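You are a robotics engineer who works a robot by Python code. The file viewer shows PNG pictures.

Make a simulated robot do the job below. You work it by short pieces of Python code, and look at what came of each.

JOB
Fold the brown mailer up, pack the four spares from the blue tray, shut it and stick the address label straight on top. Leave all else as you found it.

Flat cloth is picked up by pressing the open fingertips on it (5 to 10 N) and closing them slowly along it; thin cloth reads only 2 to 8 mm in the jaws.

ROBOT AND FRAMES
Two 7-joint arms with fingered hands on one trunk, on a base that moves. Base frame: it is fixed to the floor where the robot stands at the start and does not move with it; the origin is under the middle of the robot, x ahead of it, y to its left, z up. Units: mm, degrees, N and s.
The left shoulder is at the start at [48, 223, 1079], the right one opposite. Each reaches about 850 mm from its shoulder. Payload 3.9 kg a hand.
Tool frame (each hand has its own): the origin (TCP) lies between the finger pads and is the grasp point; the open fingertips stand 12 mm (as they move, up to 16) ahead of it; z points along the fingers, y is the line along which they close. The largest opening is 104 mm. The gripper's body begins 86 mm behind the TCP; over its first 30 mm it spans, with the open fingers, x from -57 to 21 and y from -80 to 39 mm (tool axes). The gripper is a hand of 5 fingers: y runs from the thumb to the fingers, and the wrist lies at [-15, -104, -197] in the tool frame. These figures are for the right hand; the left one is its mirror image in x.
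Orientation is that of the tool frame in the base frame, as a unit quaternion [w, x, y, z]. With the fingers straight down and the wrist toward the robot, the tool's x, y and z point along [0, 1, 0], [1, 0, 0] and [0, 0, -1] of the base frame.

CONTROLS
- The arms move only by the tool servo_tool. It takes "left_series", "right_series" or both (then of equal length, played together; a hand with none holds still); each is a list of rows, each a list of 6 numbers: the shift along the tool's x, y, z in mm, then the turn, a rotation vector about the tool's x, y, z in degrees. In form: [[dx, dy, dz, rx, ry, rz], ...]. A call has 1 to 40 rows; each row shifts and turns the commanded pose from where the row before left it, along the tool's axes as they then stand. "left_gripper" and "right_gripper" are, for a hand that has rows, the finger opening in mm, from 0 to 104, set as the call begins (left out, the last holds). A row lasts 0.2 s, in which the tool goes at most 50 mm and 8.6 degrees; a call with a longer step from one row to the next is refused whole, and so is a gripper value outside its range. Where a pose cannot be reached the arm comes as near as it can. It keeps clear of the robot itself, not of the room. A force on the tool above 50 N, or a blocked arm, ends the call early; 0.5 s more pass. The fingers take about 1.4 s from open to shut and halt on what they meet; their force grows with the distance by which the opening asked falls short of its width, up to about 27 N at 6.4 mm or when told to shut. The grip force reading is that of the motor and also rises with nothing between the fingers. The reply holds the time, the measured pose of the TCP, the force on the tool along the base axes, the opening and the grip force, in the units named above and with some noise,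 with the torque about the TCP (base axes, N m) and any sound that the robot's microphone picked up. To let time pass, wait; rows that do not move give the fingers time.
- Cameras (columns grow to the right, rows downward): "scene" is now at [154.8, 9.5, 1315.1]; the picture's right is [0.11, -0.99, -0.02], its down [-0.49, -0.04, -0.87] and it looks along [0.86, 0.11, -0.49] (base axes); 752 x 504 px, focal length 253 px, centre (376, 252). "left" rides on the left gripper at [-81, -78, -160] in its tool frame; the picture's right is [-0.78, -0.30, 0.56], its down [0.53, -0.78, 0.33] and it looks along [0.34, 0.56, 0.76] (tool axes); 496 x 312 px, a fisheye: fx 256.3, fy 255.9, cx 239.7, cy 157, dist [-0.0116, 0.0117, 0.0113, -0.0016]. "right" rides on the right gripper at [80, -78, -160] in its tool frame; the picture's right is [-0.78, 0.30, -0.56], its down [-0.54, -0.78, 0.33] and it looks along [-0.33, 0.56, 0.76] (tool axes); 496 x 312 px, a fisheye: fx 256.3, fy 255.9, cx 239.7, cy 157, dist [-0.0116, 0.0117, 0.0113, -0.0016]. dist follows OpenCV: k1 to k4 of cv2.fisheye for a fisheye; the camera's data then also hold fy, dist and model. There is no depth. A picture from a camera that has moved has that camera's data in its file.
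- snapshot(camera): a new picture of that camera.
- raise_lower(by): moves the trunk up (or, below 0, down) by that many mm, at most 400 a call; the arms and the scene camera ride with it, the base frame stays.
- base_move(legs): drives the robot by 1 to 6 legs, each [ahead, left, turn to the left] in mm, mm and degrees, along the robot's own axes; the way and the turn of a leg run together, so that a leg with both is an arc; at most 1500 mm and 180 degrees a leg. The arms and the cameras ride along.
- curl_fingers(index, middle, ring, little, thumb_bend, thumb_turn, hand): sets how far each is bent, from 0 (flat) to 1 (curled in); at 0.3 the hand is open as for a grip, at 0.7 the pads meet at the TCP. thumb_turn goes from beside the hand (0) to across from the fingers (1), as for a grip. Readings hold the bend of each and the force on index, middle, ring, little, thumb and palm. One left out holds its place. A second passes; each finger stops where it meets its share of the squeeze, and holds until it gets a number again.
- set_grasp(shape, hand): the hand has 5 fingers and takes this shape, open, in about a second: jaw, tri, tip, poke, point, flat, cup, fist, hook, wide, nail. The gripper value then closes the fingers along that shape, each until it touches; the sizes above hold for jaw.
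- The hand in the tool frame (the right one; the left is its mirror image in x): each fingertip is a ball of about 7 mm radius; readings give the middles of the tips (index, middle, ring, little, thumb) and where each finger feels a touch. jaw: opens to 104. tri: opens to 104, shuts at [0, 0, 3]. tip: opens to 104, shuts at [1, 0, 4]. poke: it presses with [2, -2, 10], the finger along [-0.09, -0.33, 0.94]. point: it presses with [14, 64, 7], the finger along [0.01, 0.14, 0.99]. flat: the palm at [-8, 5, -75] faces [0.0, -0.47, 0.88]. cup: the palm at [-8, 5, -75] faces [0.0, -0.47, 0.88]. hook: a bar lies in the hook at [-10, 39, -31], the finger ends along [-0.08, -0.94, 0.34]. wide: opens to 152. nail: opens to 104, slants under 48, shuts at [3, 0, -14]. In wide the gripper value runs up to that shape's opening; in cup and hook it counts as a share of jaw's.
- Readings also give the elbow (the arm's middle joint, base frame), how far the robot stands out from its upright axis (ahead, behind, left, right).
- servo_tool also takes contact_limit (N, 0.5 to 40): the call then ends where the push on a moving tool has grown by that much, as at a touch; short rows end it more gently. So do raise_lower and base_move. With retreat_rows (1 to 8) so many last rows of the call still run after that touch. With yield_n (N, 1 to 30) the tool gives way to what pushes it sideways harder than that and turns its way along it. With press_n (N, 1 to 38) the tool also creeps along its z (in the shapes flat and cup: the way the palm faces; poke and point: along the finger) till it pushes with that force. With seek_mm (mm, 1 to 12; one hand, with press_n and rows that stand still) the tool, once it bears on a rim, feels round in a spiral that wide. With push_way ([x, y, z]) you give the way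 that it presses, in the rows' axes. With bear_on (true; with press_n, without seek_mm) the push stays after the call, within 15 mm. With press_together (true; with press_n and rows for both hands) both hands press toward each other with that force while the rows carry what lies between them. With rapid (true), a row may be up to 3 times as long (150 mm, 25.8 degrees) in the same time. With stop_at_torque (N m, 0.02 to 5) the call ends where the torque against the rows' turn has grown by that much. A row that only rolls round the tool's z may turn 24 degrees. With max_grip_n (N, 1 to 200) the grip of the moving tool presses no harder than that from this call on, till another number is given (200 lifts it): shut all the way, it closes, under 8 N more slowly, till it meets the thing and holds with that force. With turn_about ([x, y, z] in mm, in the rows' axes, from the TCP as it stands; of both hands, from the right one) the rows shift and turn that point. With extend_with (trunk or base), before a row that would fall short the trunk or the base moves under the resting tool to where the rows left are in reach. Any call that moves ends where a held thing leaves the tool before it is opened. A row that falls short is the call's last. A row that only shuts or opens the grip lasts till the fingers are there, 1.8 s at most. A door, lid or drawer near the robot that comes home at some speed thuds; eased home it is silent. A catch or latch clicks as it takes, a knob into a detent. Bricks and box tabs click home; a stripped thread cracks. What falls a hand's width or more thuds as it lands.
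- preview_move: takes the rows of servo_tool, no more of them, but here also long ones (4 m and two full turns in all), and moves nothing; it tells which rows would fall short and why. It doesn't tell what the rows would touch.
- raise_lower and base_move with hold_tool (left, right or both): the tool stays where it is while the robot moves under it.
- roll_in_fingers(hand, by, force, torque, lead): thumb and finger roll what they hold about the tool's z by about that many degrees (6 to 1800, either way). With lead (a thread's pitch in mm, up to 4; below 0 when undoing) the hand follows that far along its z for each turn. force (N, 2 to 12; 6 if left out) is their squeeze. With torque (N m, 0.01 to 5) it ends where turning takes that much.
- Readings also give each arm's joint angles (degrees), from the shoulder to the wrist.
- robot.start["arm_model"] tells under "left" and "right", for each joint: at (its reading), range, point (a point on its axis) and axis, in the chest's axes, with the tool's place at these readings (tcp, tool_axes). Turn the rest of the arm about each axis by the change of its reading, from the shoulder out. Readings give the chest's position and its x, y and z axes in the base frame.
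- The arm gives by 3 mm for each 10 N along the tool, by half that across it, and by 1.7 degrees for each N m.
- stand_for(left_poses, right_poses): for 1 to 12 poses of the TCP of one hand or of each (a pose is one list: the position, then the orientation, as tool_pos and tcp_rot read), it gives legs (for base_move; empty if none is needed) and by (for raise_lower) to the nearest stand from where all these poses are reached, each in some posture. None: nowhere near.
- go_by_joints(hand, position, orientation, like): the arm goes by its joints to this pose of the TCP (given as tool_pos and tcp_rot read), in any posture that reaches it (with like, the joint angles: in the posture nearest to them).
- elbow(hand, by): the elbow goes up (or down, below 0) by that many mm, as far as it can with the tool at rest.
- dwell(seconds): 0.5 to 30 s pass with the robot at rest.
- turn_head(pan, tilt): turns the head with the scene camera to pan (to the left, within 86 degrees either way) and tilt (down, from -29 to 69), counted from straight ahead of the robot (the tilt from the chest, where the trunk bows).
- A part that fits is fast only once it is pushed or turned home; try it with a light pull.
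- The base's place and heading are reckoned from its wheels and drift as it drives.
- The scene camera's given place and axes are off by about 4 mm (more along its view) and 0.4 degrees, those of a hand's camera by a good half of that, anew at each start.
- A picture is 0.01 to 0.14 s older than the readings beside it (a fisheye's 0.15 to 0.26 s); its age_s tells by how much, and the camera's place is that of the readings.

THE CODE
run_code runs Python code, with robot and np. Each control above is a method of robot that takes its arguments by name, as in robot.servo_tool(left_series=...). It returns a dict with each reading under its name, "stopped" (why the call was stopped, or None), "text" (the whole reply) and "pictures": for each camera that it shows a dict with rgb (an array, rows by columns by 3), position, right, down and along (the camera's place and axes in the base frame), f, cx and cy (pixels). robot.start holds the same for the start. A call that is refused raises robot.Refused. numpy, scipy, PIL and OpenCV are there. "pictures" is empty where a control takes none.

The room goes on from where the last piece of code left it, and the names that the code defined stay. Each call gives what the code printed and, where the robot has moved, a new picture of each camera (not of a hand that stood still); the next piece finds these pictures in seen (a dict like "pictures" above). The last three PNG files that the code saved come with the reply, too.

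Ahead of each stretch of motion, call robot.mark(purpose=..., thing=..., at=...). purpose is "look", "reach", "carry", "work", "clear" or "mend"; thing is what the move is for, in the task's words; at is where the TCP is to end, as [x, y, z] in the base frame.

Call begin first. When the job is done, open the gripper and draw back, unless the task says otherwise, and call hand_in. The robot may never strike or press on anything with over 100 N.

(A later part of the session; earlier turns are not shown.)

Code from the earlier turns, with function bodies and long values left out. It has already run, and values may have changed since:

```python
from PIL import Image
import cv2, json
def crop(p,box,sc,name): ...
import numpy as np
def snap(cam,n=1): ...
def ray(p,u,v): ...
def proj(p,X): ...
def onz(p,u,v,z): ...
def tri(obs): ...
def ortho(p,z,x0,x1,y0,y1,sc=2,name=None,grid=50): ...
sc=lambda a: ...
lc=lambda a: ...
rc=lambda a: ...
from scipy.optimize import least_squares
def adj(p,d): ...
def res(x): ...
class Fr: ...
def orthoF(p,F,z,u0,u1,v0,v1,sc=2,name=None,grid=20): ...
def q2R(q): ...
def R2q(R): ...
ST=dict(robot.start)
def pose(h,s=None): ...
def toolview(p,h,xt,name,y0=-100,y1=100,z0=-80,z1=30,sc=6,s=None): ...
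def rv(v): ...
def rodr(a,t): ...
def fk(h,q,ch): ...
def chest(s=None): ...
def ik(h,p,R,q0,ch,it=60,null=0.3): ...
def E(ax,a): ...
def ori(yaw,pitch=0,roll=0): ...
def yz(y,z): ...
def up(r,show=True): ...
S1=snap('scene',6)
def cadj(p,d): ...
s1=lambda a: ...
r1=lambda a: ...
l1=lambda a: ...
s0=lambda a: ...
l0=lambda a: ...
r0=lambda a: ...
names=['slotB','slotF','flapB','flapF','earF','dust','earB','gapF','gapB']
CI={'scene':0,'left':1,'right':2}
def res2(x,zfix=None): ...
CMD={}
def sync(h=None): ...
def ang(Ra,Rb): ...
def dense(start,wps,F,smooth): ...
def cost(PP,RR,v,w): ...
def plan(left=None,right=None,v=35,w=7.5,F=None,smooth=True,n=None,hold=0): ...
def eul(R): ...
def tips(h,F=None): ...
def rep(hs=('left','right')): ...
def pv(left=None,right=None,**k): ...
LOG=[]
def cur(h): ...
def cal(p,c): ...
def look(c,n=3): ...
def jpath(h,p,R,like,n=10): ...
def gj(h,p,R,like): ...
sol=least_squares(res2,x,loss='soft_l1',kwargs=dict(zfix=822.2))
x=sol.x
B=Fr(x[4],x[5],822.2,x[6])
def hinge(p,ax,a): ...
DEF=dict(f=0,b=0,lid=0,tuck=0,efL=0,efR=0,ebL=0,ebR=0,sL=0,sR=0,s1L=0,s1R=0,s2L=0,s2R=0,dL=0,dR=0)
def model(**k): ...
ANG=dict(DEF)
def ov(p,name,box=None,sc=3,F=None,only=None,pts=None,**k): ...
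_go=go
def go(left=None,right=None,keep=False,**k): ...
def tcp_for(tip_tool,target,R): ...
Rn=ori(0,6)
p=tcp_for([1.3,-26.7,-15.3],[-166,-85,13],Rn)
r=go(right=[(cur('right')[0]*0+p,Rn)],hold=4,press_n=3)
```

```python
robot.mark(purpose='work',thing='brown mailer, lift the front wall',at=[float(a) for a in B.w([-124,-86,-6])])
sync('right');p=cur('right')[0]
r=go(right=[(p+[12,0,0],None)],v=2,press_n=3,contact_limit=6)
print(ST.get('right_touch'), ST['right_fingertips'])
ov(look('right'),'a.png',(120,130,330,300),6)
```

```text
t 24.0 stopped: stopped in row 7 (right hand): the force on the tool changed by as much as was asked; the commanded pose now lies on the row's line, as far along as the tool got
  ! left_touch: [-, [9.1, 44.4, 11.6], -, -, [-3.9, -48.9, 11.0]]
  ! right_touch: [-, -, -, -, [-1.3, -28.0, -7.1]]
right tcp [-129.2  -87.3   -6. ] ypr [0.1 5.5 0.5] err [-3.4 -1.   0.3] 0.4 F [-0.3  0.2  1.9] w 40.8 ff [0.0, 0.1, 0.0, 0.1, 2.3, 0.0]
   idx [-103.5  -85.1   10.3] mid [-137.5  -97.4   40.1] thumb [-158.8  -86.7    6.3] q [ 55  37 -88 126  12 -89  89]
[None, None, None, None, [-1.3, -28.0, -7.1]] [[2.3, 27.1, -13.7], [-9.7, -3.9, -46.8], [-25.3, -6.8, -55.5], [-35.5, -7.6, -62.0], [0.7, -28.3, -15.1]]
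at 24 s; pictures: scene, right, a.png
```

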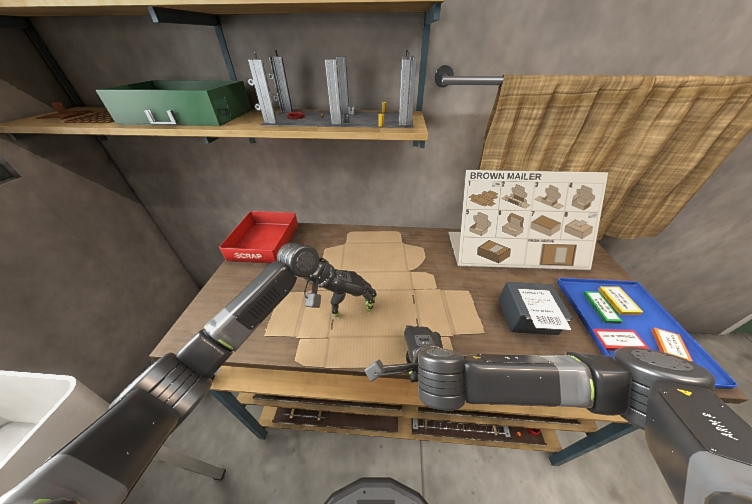

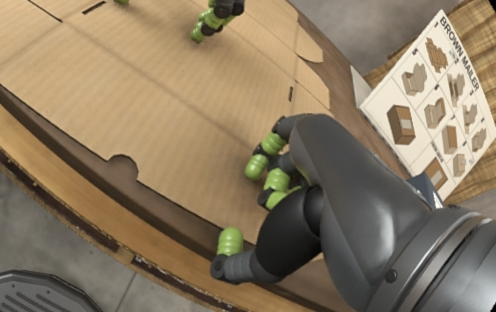

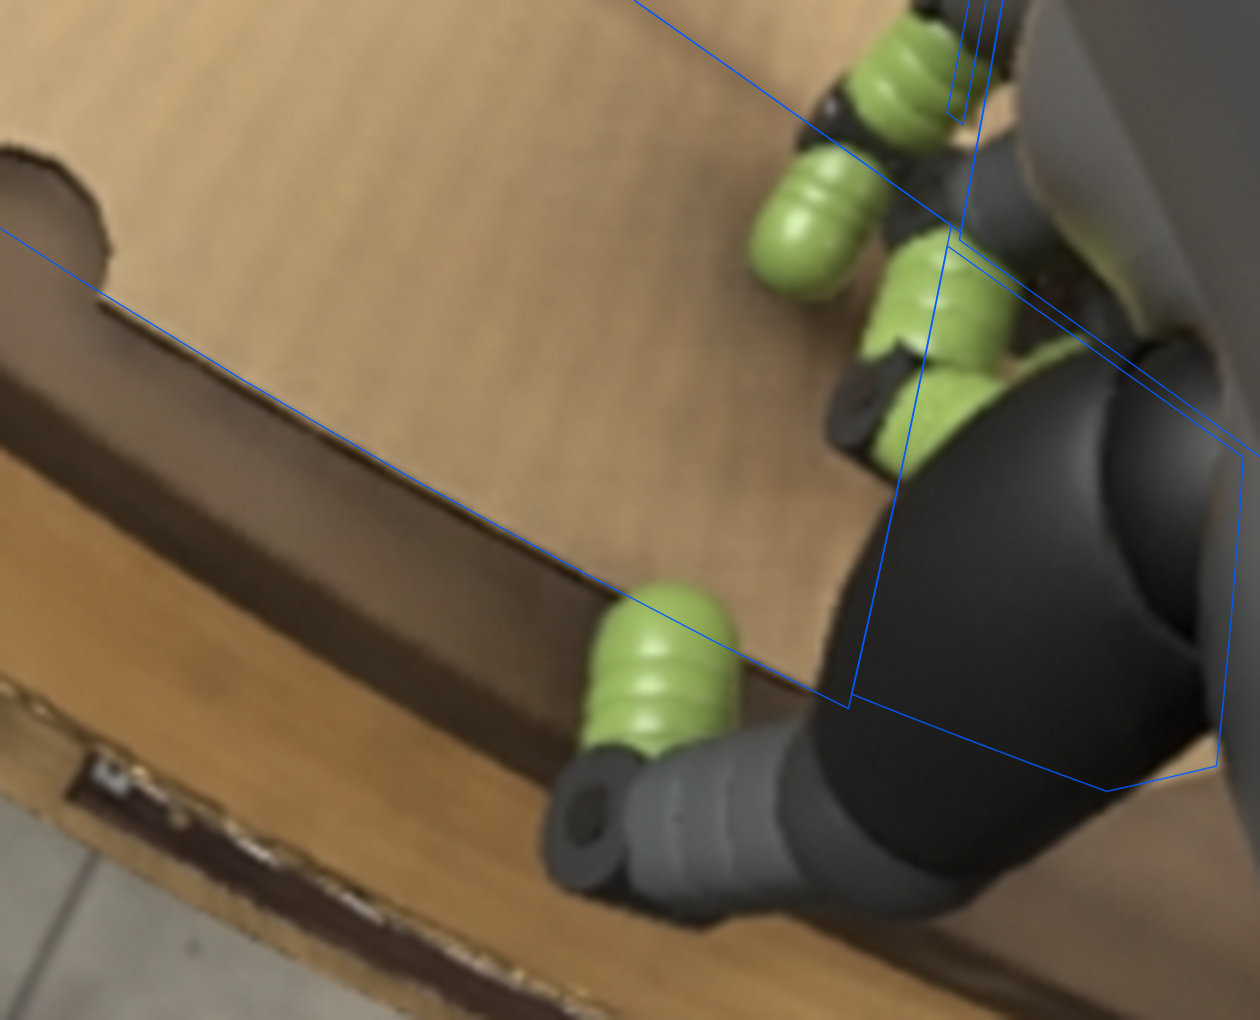

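```python
Sx=look('scene')
orthoF(cal(S1,'scene'),B,-2.3,-230,-60,-420,420,1.8,'a.png')
TH=[1.3,-26.7,-15.3]
for yaw,pt in((0,18),(20,18),(35,18)):
    Rn=ori(yaw,pt);p=tcp_for(TH,[-187,-85,-8],Rn);print(yaw,p,'index',p+Rn@[2.3,27.1,-13.7])
    sync('right');pv(right=[(cur('right')[0]+[-16,0,4],None),(p,Rn)])
```

```text
0 [-156.9  -86.3  -14.3] index [-135.3  -84.     7.1]
[3] every row is in reach
right fingertips at the last pose, as now bent (base frame): [[567.0, -29.0, 829.0], [530.0, -47.0, 851.0], [528.0, -64.0, 857.0], [527.0, -75.0, 864.0], [515.0, -39.0, 813.0]]
20 [-158.3  -75.9  -14.3] index [-138.8  -66.4    7.1]
[4] every row is in reach
right fingertips at the last pose, as now bent (base frame): [[560.0, -12.0, 829.0], [532.0, -42.0, 851.0], [535.0, -58.0, 857.0], [538.0, -69.0, 864.0], [515.0, -39.0, 813.0]]
35 [-161.6  -68.8  -14.3] index [-145.3  -54.5    7.1]
[6] every row is in reach
right fingertips at the last pose, as now bent (base frame): [[551.0, -2.0, 829.0], [532.0, -38.0, 850.0], [540.0, -53.0, 857.0], [545.0, -63.0, 864.0], [515.0, -40.0, 813.0]]
at 24 s; pictures: scene, a.png
```

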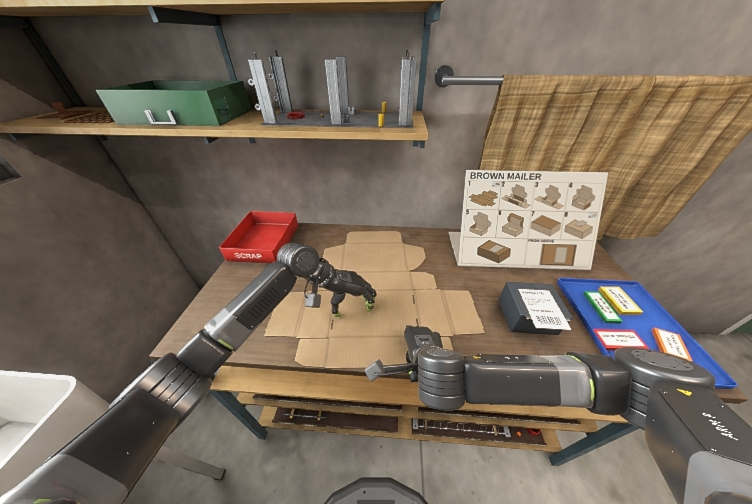

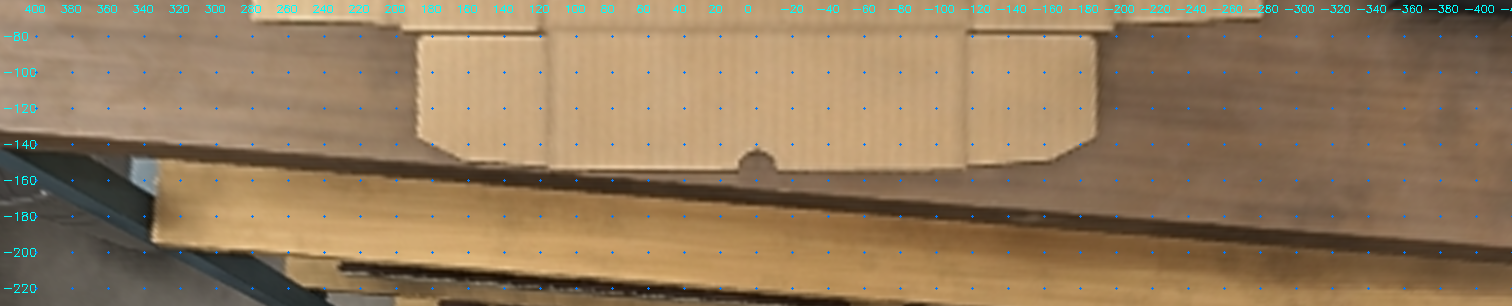

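```python
o=B.w([-164,0,0]);T=Fr(o[0],o[1],822.2,B.a-4.4)
Rn=ori(0,21);p=tcp_for(TH,[-14,-80,-10],Rn)
robot.mark(purpose='reach',thing='brown mailer, under the front wall',at=[float(a) for a in T.w(p)])
sync('right');c=T.l(CMD['right'][0])
go(right=[(c+[-17,0,3],ori(2,10)),(p+[0,0,10],Rn),(p,Rn)],F=T,v=15)
Bn=Fr(*T.w([132.5,0,0]),T.a)
sync('left');pl,Rl=cur('left')
robot.mark(purpose='work',thing='brown mailer, slide the front wall over the table edge',at=[float(a) for a in Bn.w(pl)])
go(left=[(pl,Rl)],F=Bn,v=7,press_n=8,bear_on=True,hold=1)
B=Bn
ov(look('right'),'a.png');ov(look('scene'),'c.png',(240,210,510,410),5)
```

```text
t 25.5 stopped: None
  ! left_touch: [-, [8.0, 42.6, 12.5], -, -, [-3.2, -47.8, 11.0]]
  ! right_touch: [[5.2, 24.1, -8.1], -, -, -, -]
right tcp [-154.7  -82.2  -14. ] ypr [-4.3 21.3 -0. ] err [-0.8  0.1  0.7] 0.3 F [0.4 0.4 1. ] w 41.2 ff [1.5, 0.0, 0.0, 0.0, 0.0, 0.0]
   idx [-134.1  -82.4    9.3] mid [-175.9  -90.3   28.2] thumb [-186.4  -79.2  -10.2] q [  49   33  -99  128  -16 -100   98]
t 27.2 stopped: None
  ! left_touch: [-, [8.2, 40.9, 12.0], -, -, [-2.4, -48.3, 11.5]]
  ! right_touch: [[5.0, 23.7, -6.4], -, -, -, -]
left tcp [-27.9  48.2  11.9] ypr [-79.    0.3   0.2] err [ 1.8  4.3 -0.8] 0.5 F [3.  1.9 8. ] w 68.8 ff [0.0, 2.8, 0.1, 0.0, 5.3, 0.1]
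   idx [-25.5   5.8   7.9] mid [-10.1   9.7   7.7] thumb [-34.   90.    8.5] q [ 46  22 -44  86  68 -76 -39]
at 27 s; pictures: scene, right, left, a.png, c.png
```

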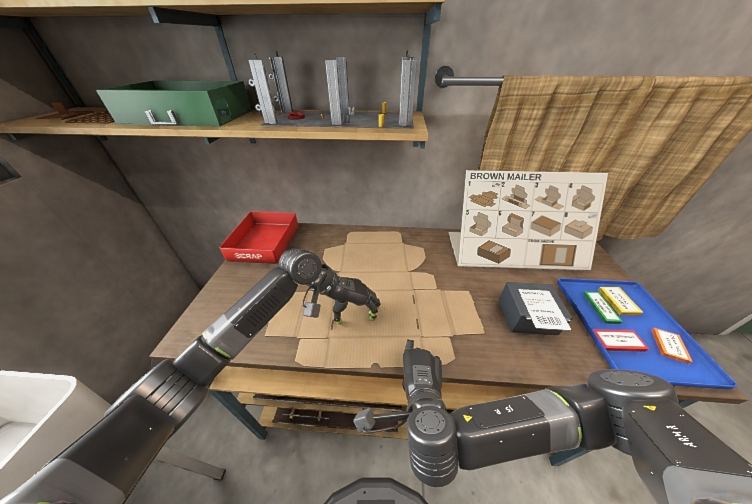

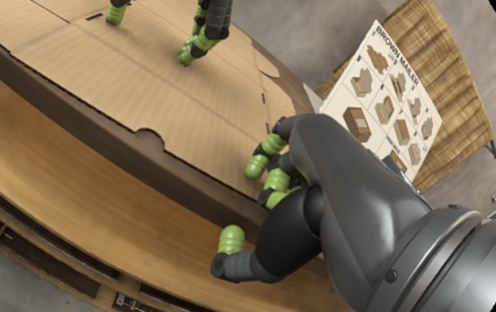

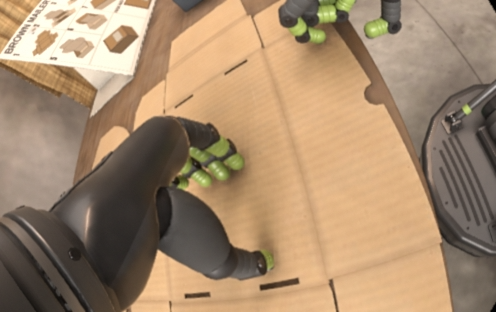

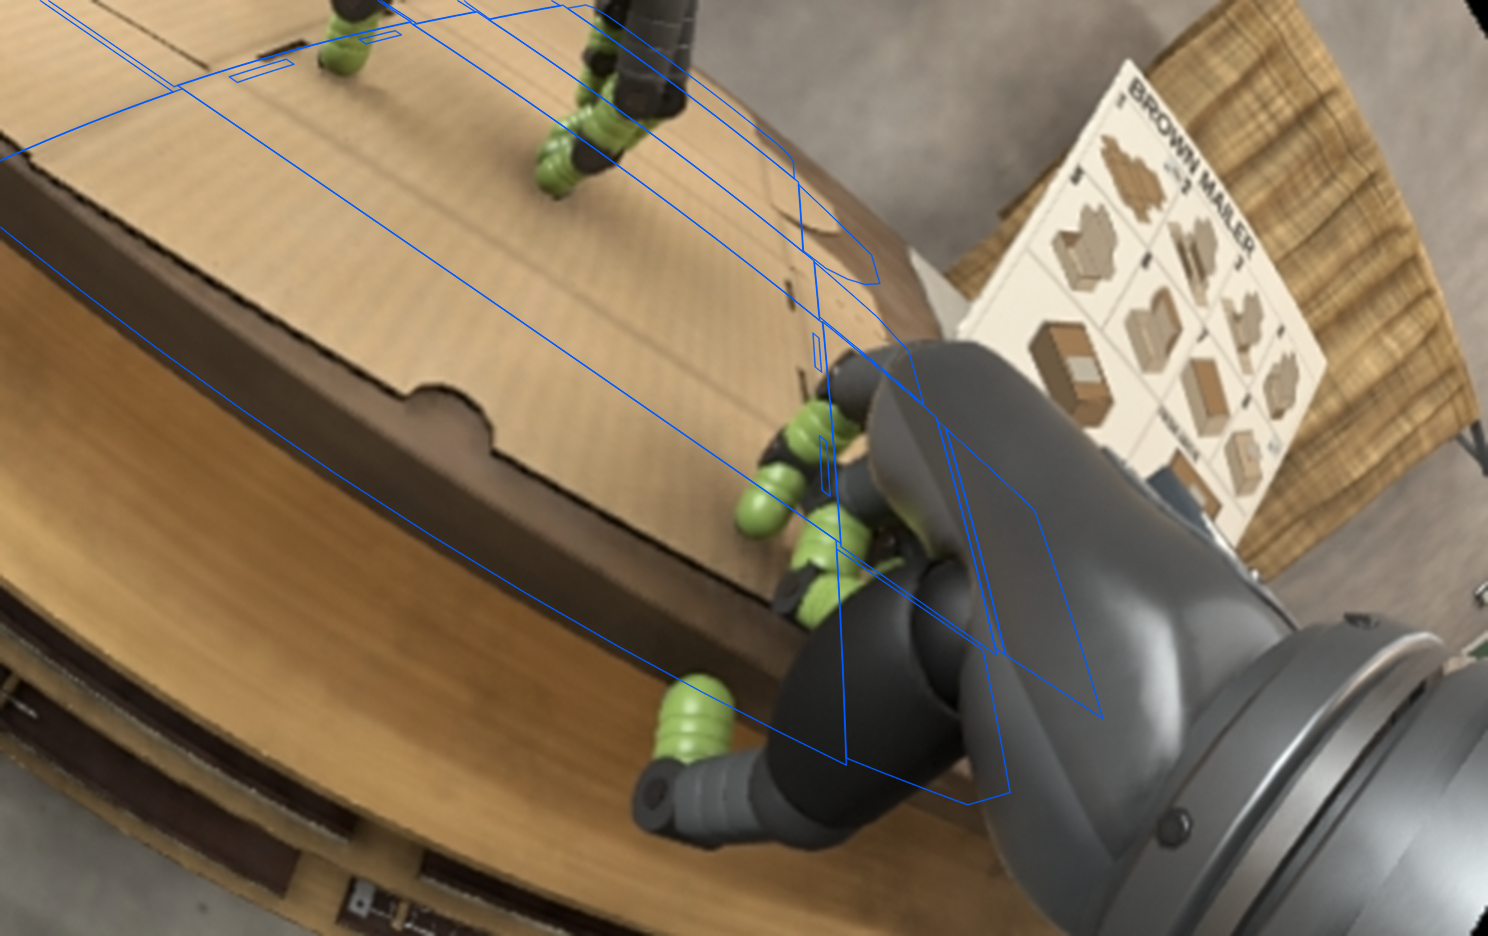

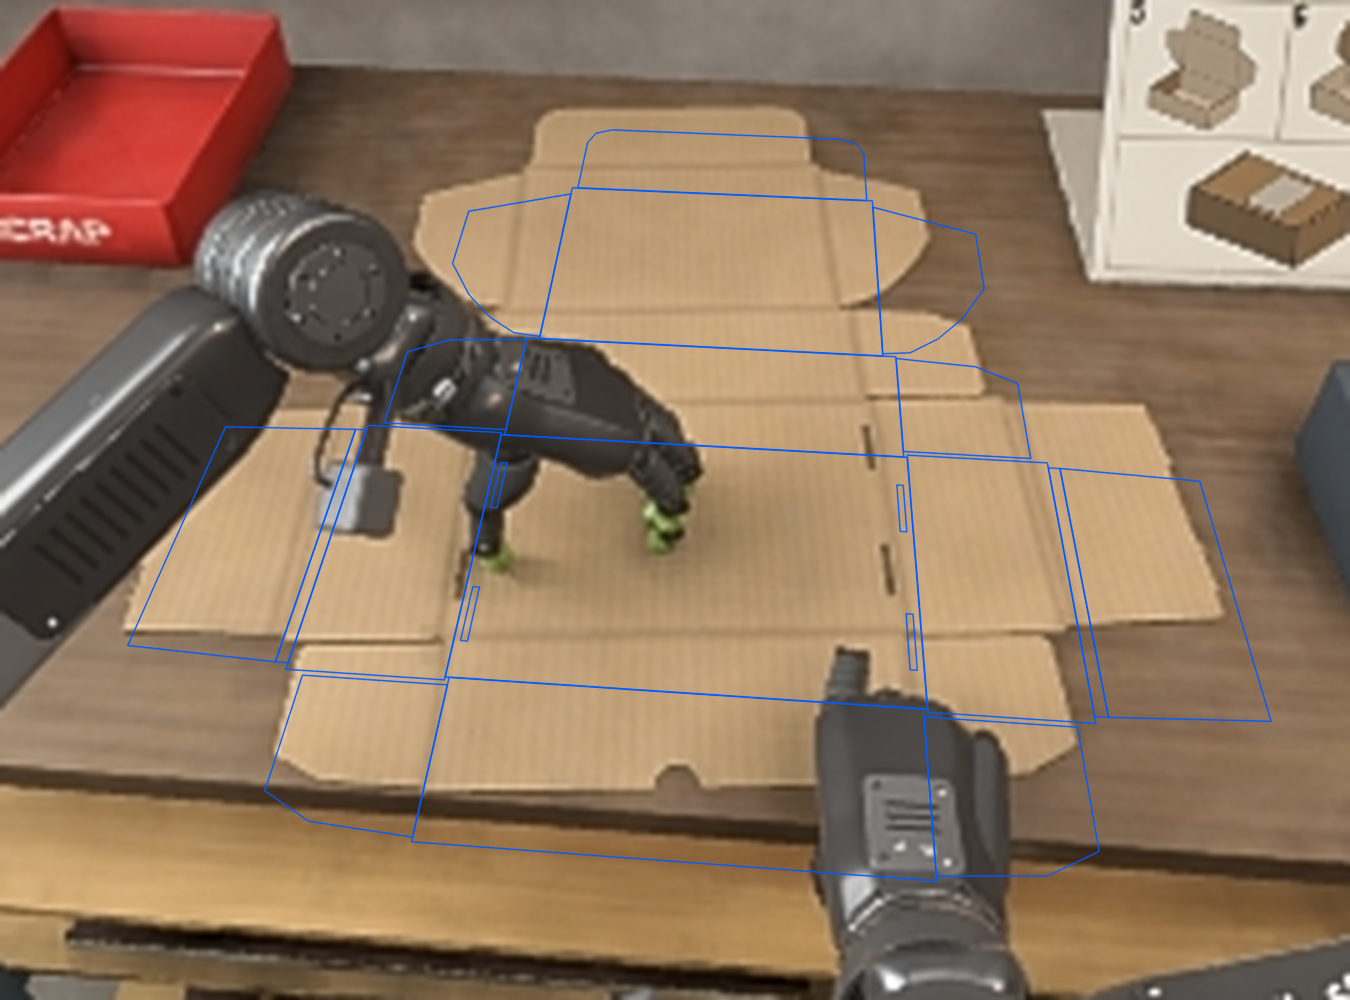

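```python
B=Fr(x[4],x[5],822.2,x[6])
La_=look('left',8);Ra_=look('right',8)
crop(La_,(270,0,410,50),10,'a.png');crop(Ra_,(90,0,240,75),10,'b.png');crop(La_,(220,230,290,290),14,'c.png')
print(ST['left_fingertips'],ST['right_fingertips'])
for r in LOG[-6:]: print(r.get('left_wrist_force'),r.get('left_torque'),r.get('left_touch'),r.get('right_touch'))
```

```text
[[-5.7, 42.0, 4.2], [10.1, 41.1, 4.4], [27.4, 43.4, -0.1], [43.1, 44.5, -13.1], [2.0, -42.3, 3.2]] [[0.9, 27.6, -14.5], [-9.7, -3.9, -46.8], [-25.3, -6.8, -55.5], [-35.5, -7.6, -62.0], [0.7, -28.3, -15.1]]
[0.7, -1.6, 9.3] [0.11, 0.05, -0.02] [None, [7.8, 41.6, 11.8], None, None, [-3.2, -48.1, 11.0]] None
[-0.9, 1.3, 9.2] [0.04, 0.0, -0.02] [None, [8.5, 41.5, 12.4], None, None, [-3.7, -47.7, 10.6]] None
[-1.9, 0.6, 8.6] [-0.03, 0.0, 0.0] [None, [7.9, 41.3, 12.4], None, None, [-3.7, -46.7, 10.7]] [None, None, None, None, [-3.4, -29.8, -7.1]]
[0.2, 0.3, 7.7] [-0.03, -0.02, 0.05] [None, [9.1, 44.4, 11.6], None, None, [-3.9, -48.9, 11.0]] [None, None, None, None, [-1.3, -28.0, -7.1]]
[0.4, -0.7, 6.6] [-0.15, -0.13, -0.04] [None, [8.0, 42.6, 12.5], None, None, [-3.2, -47.8, 11.0]] [[5.2, 24.1, -8.1], None, None, None, None]
[2.6, 2.4, 8.0] [0.16, 0.0, -0.08] [None, [8.2, 40.9, 12.0], None, None, [-2.4, -48.3, 11.5]] [[5.0, 23.7, -6.4], None, None, None, None]
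at 27 s; pictures: a.png, b.png, c.png
```

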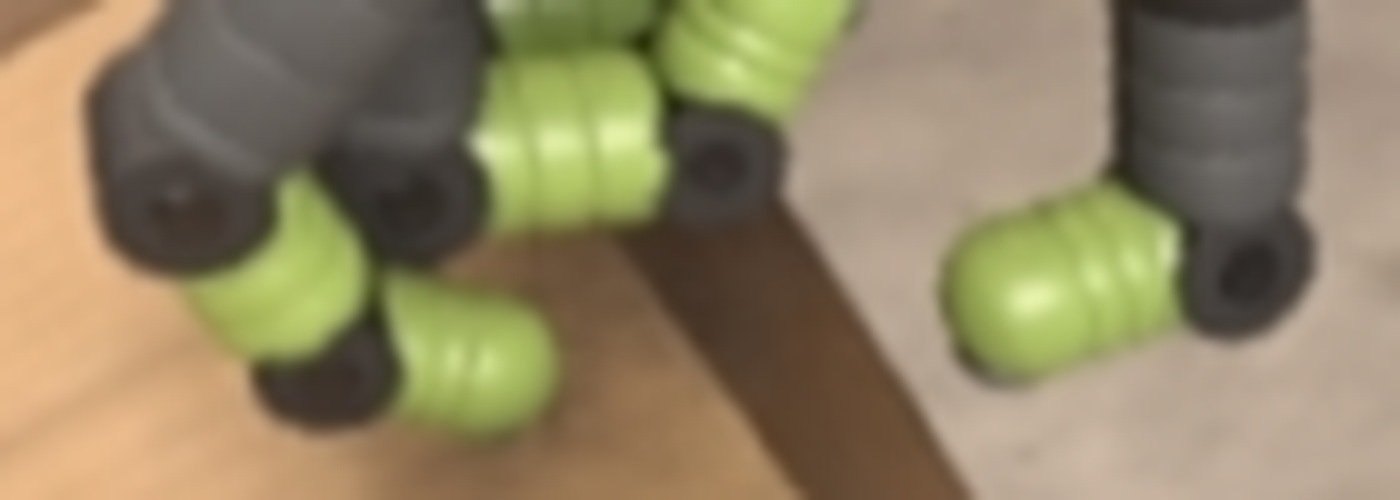

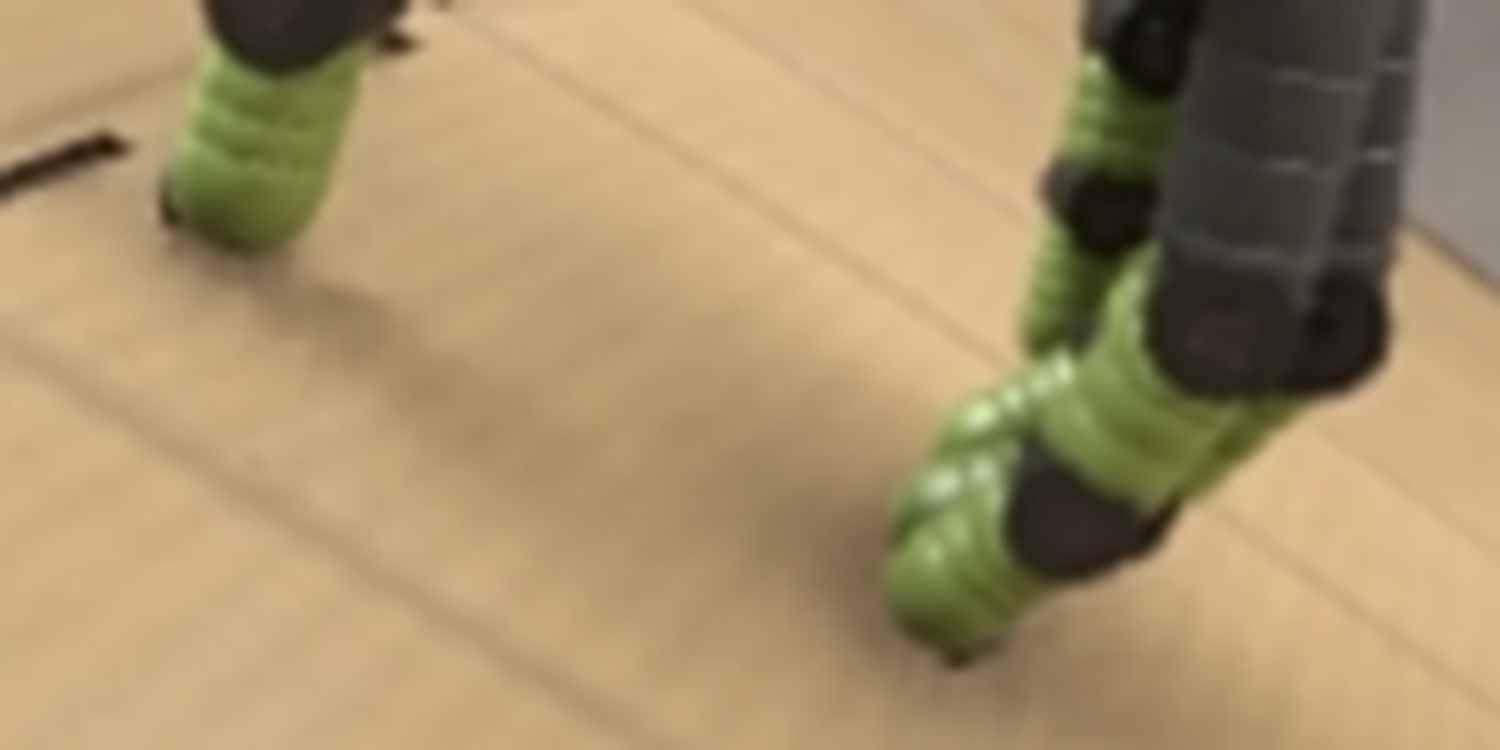

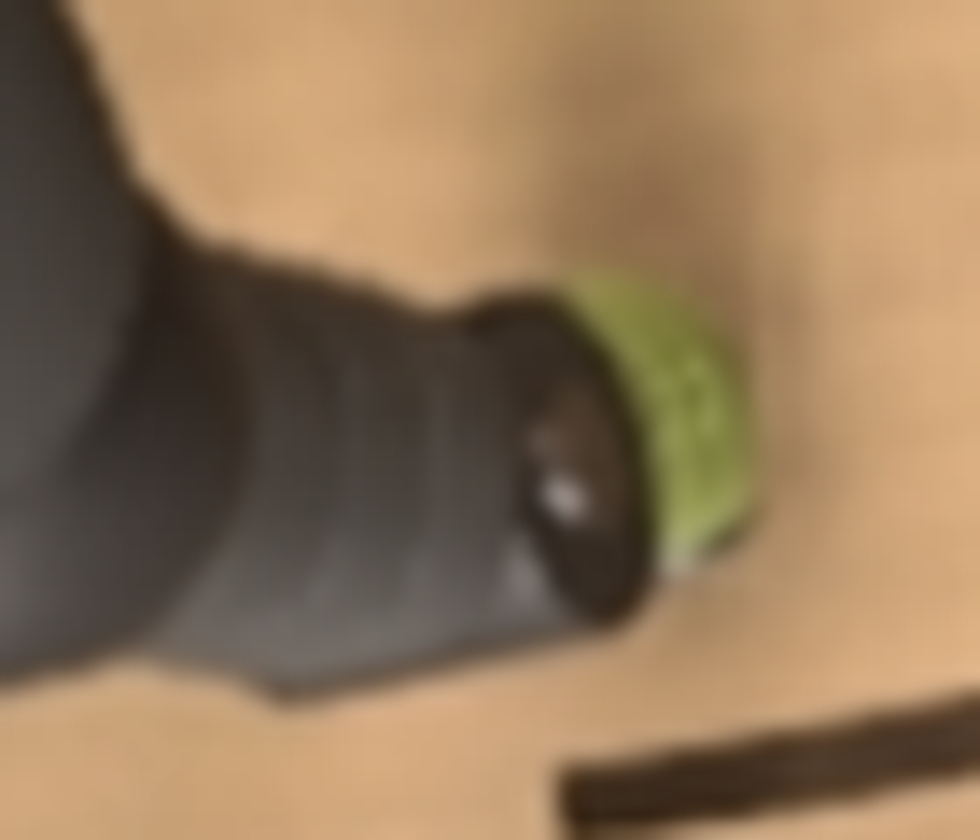

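```python
robot.mark(purpose='mend',thing='brown mailer, hold the floor panel down',at=[float(a) for a in B.w([12,50,11])])
sync('left');pl,Rl=cur('left')
go(left=[([12,50,pl[2]],ori(-80))],v=12,press_n=9,bear_on=True)
robot.mark(purpose='reach',thing='brown mailer, front wall edge',at=[float(a) for a in B.w([-140,-86,-6])])
r=up(robot.curl_fingers(index=0.9,hand='right'),False);print(ST['right_fingertips'],ST['right_bend'])
TH=np.array(ST['right_fingertips'][4])
Rn=ori(0,0);p=tcp_for(TH,[-166,-88,10],Rn);sync('right');c=cur('right')[0]
go(right=[(c+[0,0,19],ori(-2,10)),(p+[0,0,2],Rn),(p,Rn)],v=15)
r=go(right=[(p,Rn)],hold=4,press_n=3)
```

```text
t 28.6 stopped: None
  ! left_touch: [[-9.6, 37.8, 11.7], [10.0, 40.9, 12.2], -, -, [-5.9, -40.4, 12.8]]
  ! right_touch: [[5.1, 24.2, -5.7], -, -, -, -]
left tcp [ 9.  49.  12.1] ypr [-80.    0.1  -0.1] err [-3.  -1.   0.2] 0.2 F [-1.9  1.1  8.1] w 60.6 ff [1.9, 2.8, 0.0, 0.1, 3.8, 0.0]
   idx [ 9.  11.7  8.7] mid [27.4 10.4  9.5] thumb [ 1.1 84.2  8.3] q [ 51  18 -44  74  70 -77 -46]
[[5.0, 24.2, -11.5], [-9.7, -3.9, -46.8], [-25.3, -6.8, -55.5], [-35.5, -7.6, -62.0], [0.7, -28.3, -15.1]] [0.67, 0.93, 0.95, 0.96, 0.44, 1.0]
t 31.1 stopped: None
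  ! left_touch: [-, [8.8, 41.0, 11.9], -, -, [-4.9, -42.8, 12.1]]
  ! right_touch: [[7.8, 17.7, -7.3], -, -, -, -]
right tcp [-138.4  -85.3   -5.9] ypr [ 0.4 -0.4  0.1] err [-0.7  3.4 -0.8] 0.6 F [-2.9 -0.2  9.4] w 29.2 ff [8.9, 0.0, 0.0, 0.0, 0.0, 0.0]
   idx [-122.4  -79.1    7.5] mid [-141.9  -95.1   40.9] thumb [-166.6  -84.8    9.4] q [ 56  36 -86 125  20 -90  86]
t 32.3 stopped: None
  ! left_mean force: [-0.76, -1.33, 9.91]
  ! left_touch: [-, [10.2, 39.5, 12.5], -, -, [-4.7, -42.1, 12.2]]
  ! right_mean force: [-1.38, 1.25, 4.31]
  ! right_touch: [[7.6, 14.1, -5.9], -, -, -, -]
right tcp [-138.   -88.7   -4.7] ypr [ 0.2 -0.4 -0.2] err [-0.3 -0.   0.4] 0.5 F [-0.7  1.1  3.7] w 30.9 ff [3.5, 0.0, 0.0, 0.0, 0.0, 0.0]
   idx [-119.9  -82.6    7.9] mid [-141.5  -98.3   42.2] thumb [-166.2  -88.1   10.6] q [ 56  37 -85 126  20 -90  86]
at 32 s; pictures: scene, right, left
```

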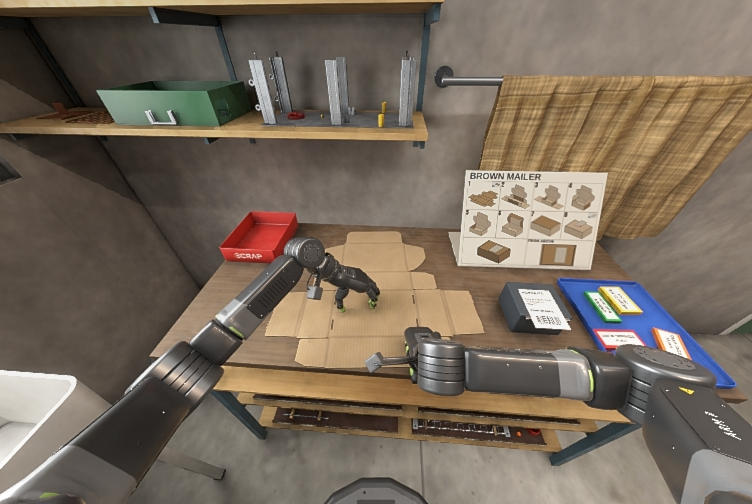

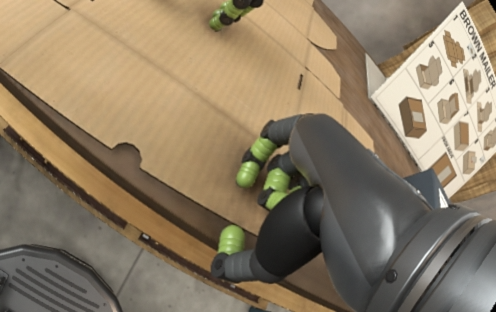

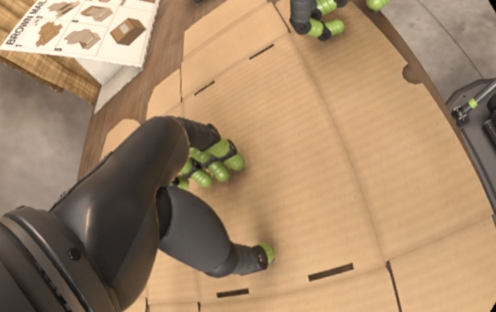

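```python
robot.mark(purpose='mend',thing='brown mailer, front wall edge',at=[float(a) for a in B.w([-139,-88,-8])])
go(right=[(p+[0,0,11],Rn)],quiet=True)
r=up(robot.curl_fingers(index=0.92,hand='right'),False);print(ST['right_fingertips'],ST['right_bend'])
TH=np.array(ST['right_fingertips'][4])
if ST['right_fingertips'][0][2]<-25:
    p=tcp_for(TH,[-166,-88,11],Rn)
    go(right=[(p,Rn)],quiet=True)
    r=go(right=[(p,Rn)],hold=4,press_n=3)
```

```text
[[4.7, -10.4, -36.3], [-9.7, -3.9, -46.8], [-25.3, -6.8, -55.5], [-35.5, -7.6, -62.0], [0.9, -28.1, -14.8]] [0.88, 0.93, 0.95, 0.96, 0.44, 1.0]
t 36.2 stopped: None
  ! left_mean force: [-1.15, -1.53, 10.09]
  ! left_touch: [-, [10.2, 40.4, 12.4], -, -, [-4.9, -42.8, 11.7]]
  ! right_mean force: [-0.07, 0.09, -0.26]
  ! right_touch: [-, -, -, -, [0.1, -26.9, -7.6]]
right tcp [-138.6  -88.2  -10. ] ypr [-0.1 -0.6  0.2] err [-0.7  0.7 -6.2] 0.7 F [-0.   0.3 -0.4] w 15.6 ff [0.0, 0.1, 0.1, 0.0, 0.4, 0.0]
   idx [-153.1  -83.5   33. ] mid [-142.   -98.1   36.8] thumb [-166.5  -87.3    5.1] q [ 55  36 -85 125  19 -90  86]
at 36 s; pictures: scene, right
```

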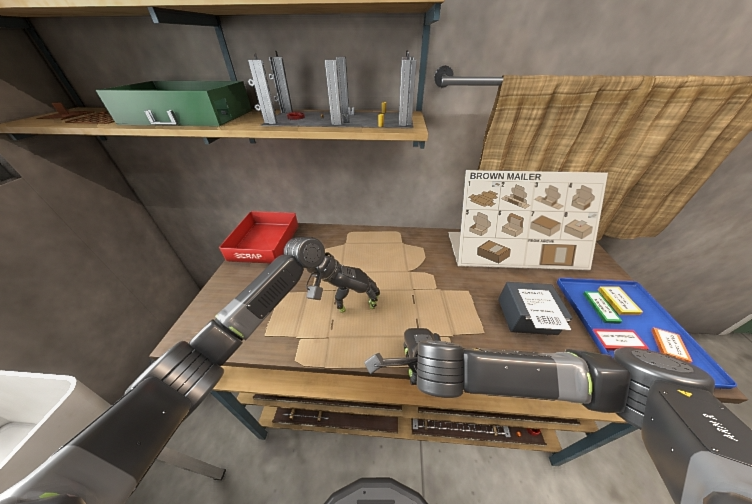

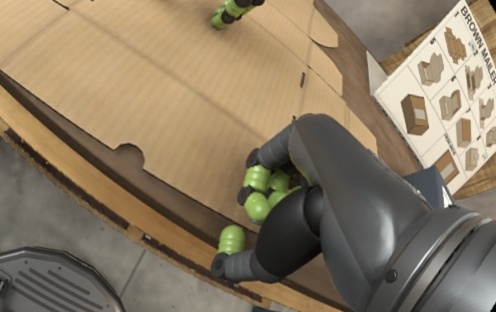

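```python
robot.mark(purpose='work',thing='brown mailer, nail under the front wall',at=[float(a) for a in B.w([-130,-88,-10])])
sync('right');p=cur('right')[0]
r=go(right=[(p+[11,0,0],None)],v=1.5,press_n=3,contact_limit=6)
print(ST['right_fingertips'][4],ST['right_torque'])
crop(look('right'),(150,170,300,290),8,'a.png')
```

```text
t 38.2 stopped: None
  ! left_touch: [-, [9.3, 39.4, 12.6], -, -, [-5.1, -44.1, 12.4]]
  ! right_touch: [-, -, -, -, [-0.3, -23.2, -8.6]]
right tcp [-129.9  -88.7   -9.5] ypr [-0.1 -0.7  0.3] err [-2.3 -0.5  0.5] 0.1 F [-5.2 -0.1  4.1] w 16.2 ff [0.0, 0.0, 0.0, 0.1, 5.9, 0.1]
   idx [-144.4  -84.1   33.5] mid [-133.3  -98.6   37.3] thumb [-157.6  -86.7    6.3] q [ 55  36 -84 123  20 -88  85]
[2.0, -27.9, -15.4] [-0.01, 0.02, -0.02]
at 38 s; pictures: scene, right, a.png
```

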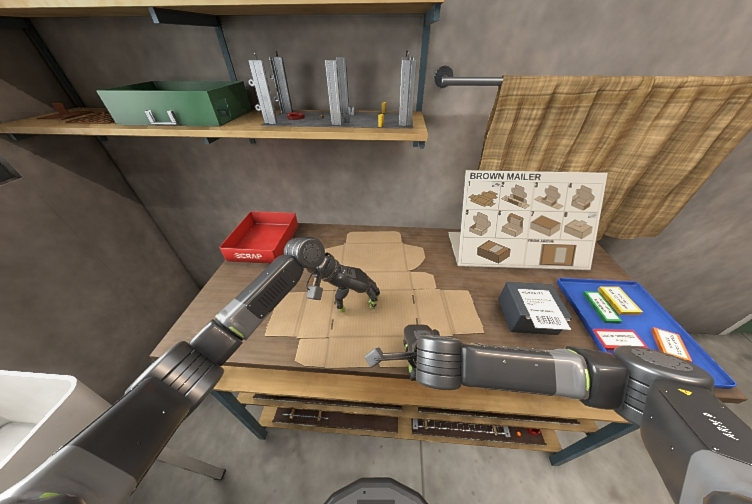

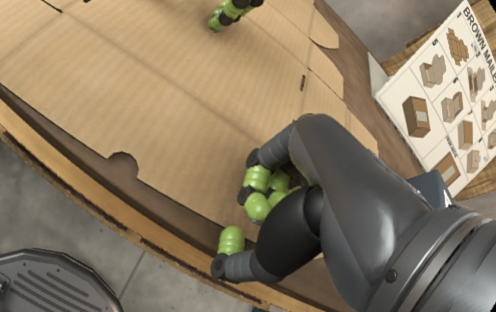

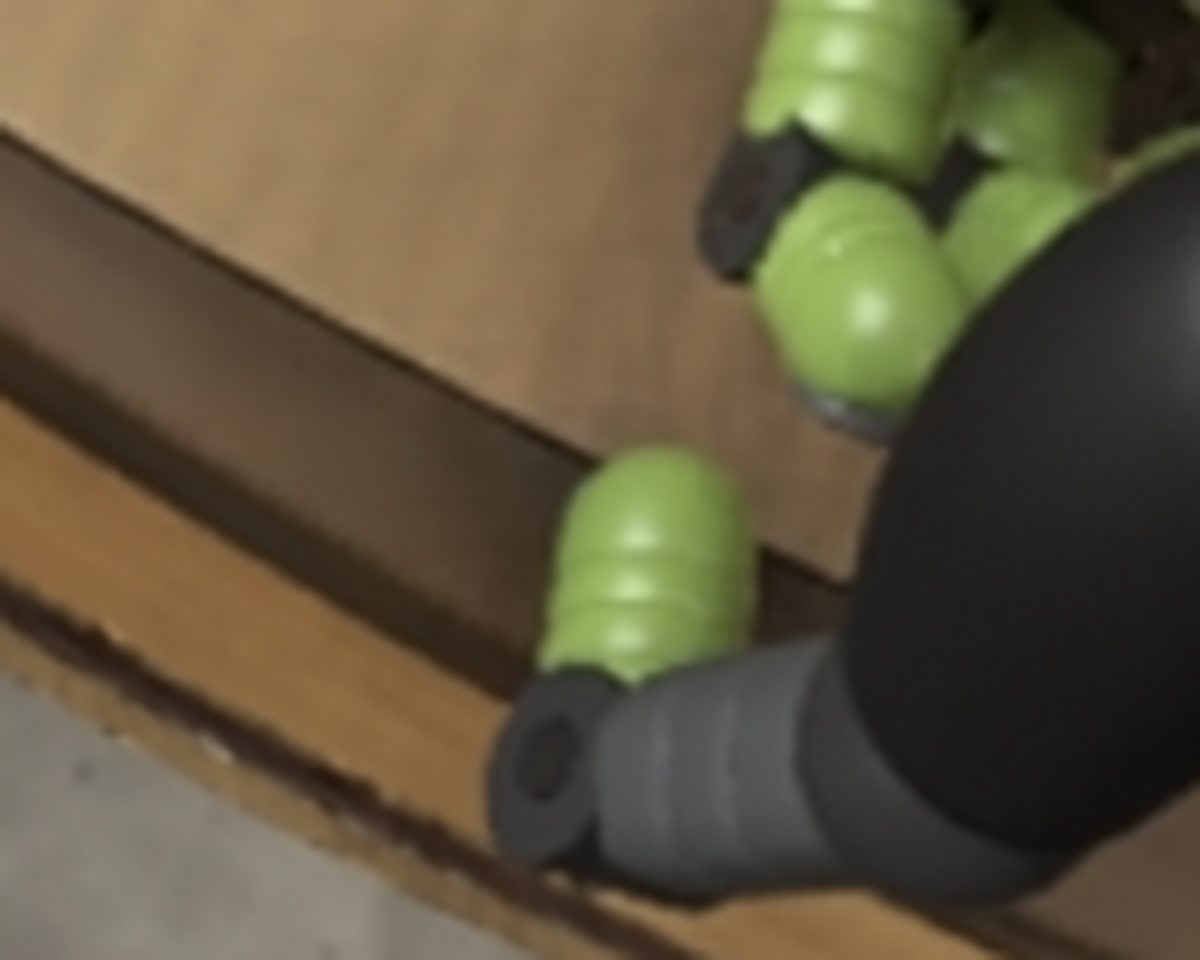

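```python
sync('right');p=cur('right')[0]
r=go(right=[(p+[0.5,0,9],None)],v=2.5)
print(ST['right_fingertips'][4])
ov(look('right'),'a.png',(60,110,300,290),5)
```

```text
t 39.3 stopped: None
  ! left_touch: [-, [10.5, 41.0, 12.1], -, -, [-5.2, -44.8, 11.7]]
right tcp [-124.6  -87.6   -3.2] ypr [-0.3 -0.5  0.3] err [ 4.8  1.1 -2.7] 0.2 F [0.  0.1 0.1] w 15.8 ff [0.1, 0.1, 0.0, 0.0, 0.1, 0.0]
   idx [-139.2  -82.9   39.8] mid [-128.1  -97.5   43.6] thumb [-152.4  -85.5   12.5] q [ 56  36 -84 124  21 -89  85]
[2.0, -27.9, -15.4]
at 39 s; pictures: scene, right, a.png
```

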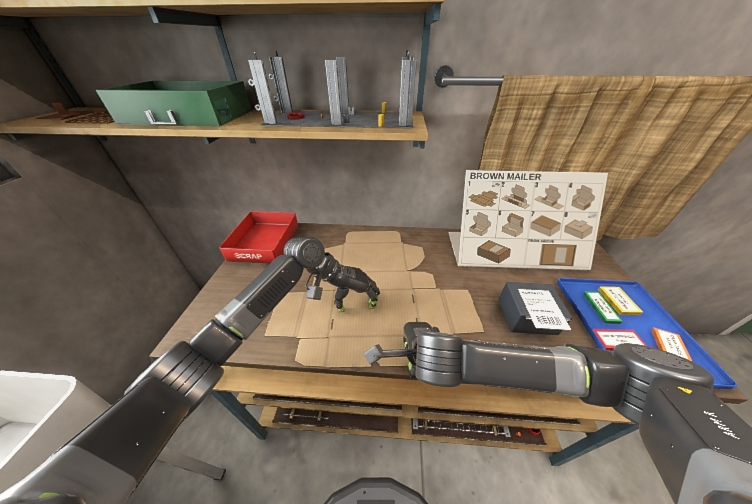

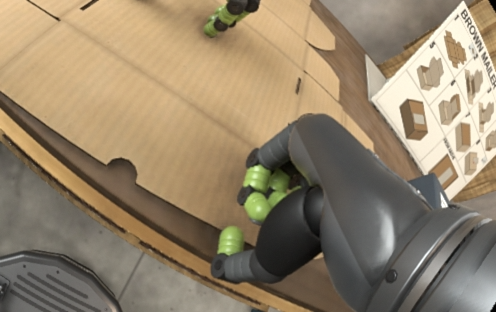

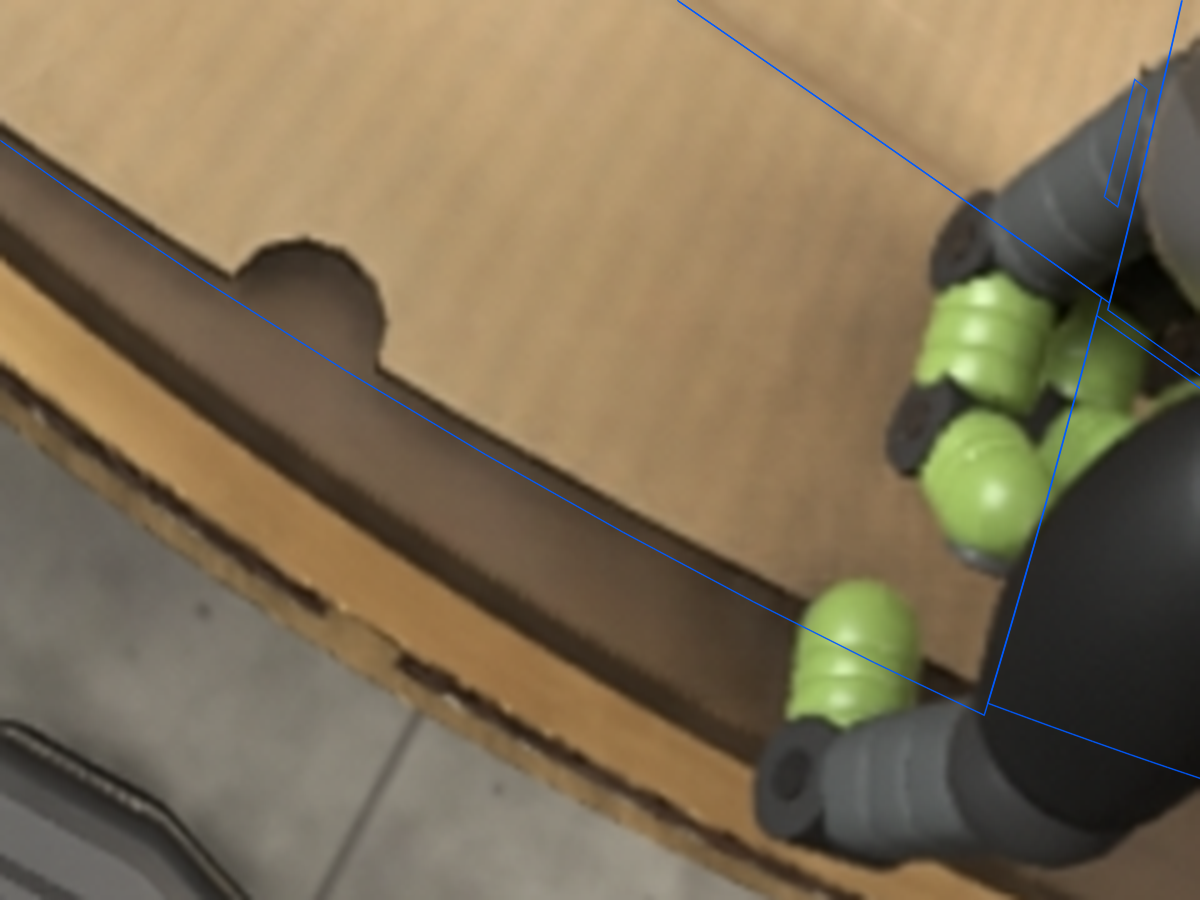

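```python
Lx=look('left',4);Rx=look('right',4);Sx=look('scene',4)
ov(Lx,'a.png');ov(Rx,'b.png');ov(Sx,'c.png',(240,210,510,410),5)
```

```text
at 39 s; pictures: a.png, b.png, c.png
```

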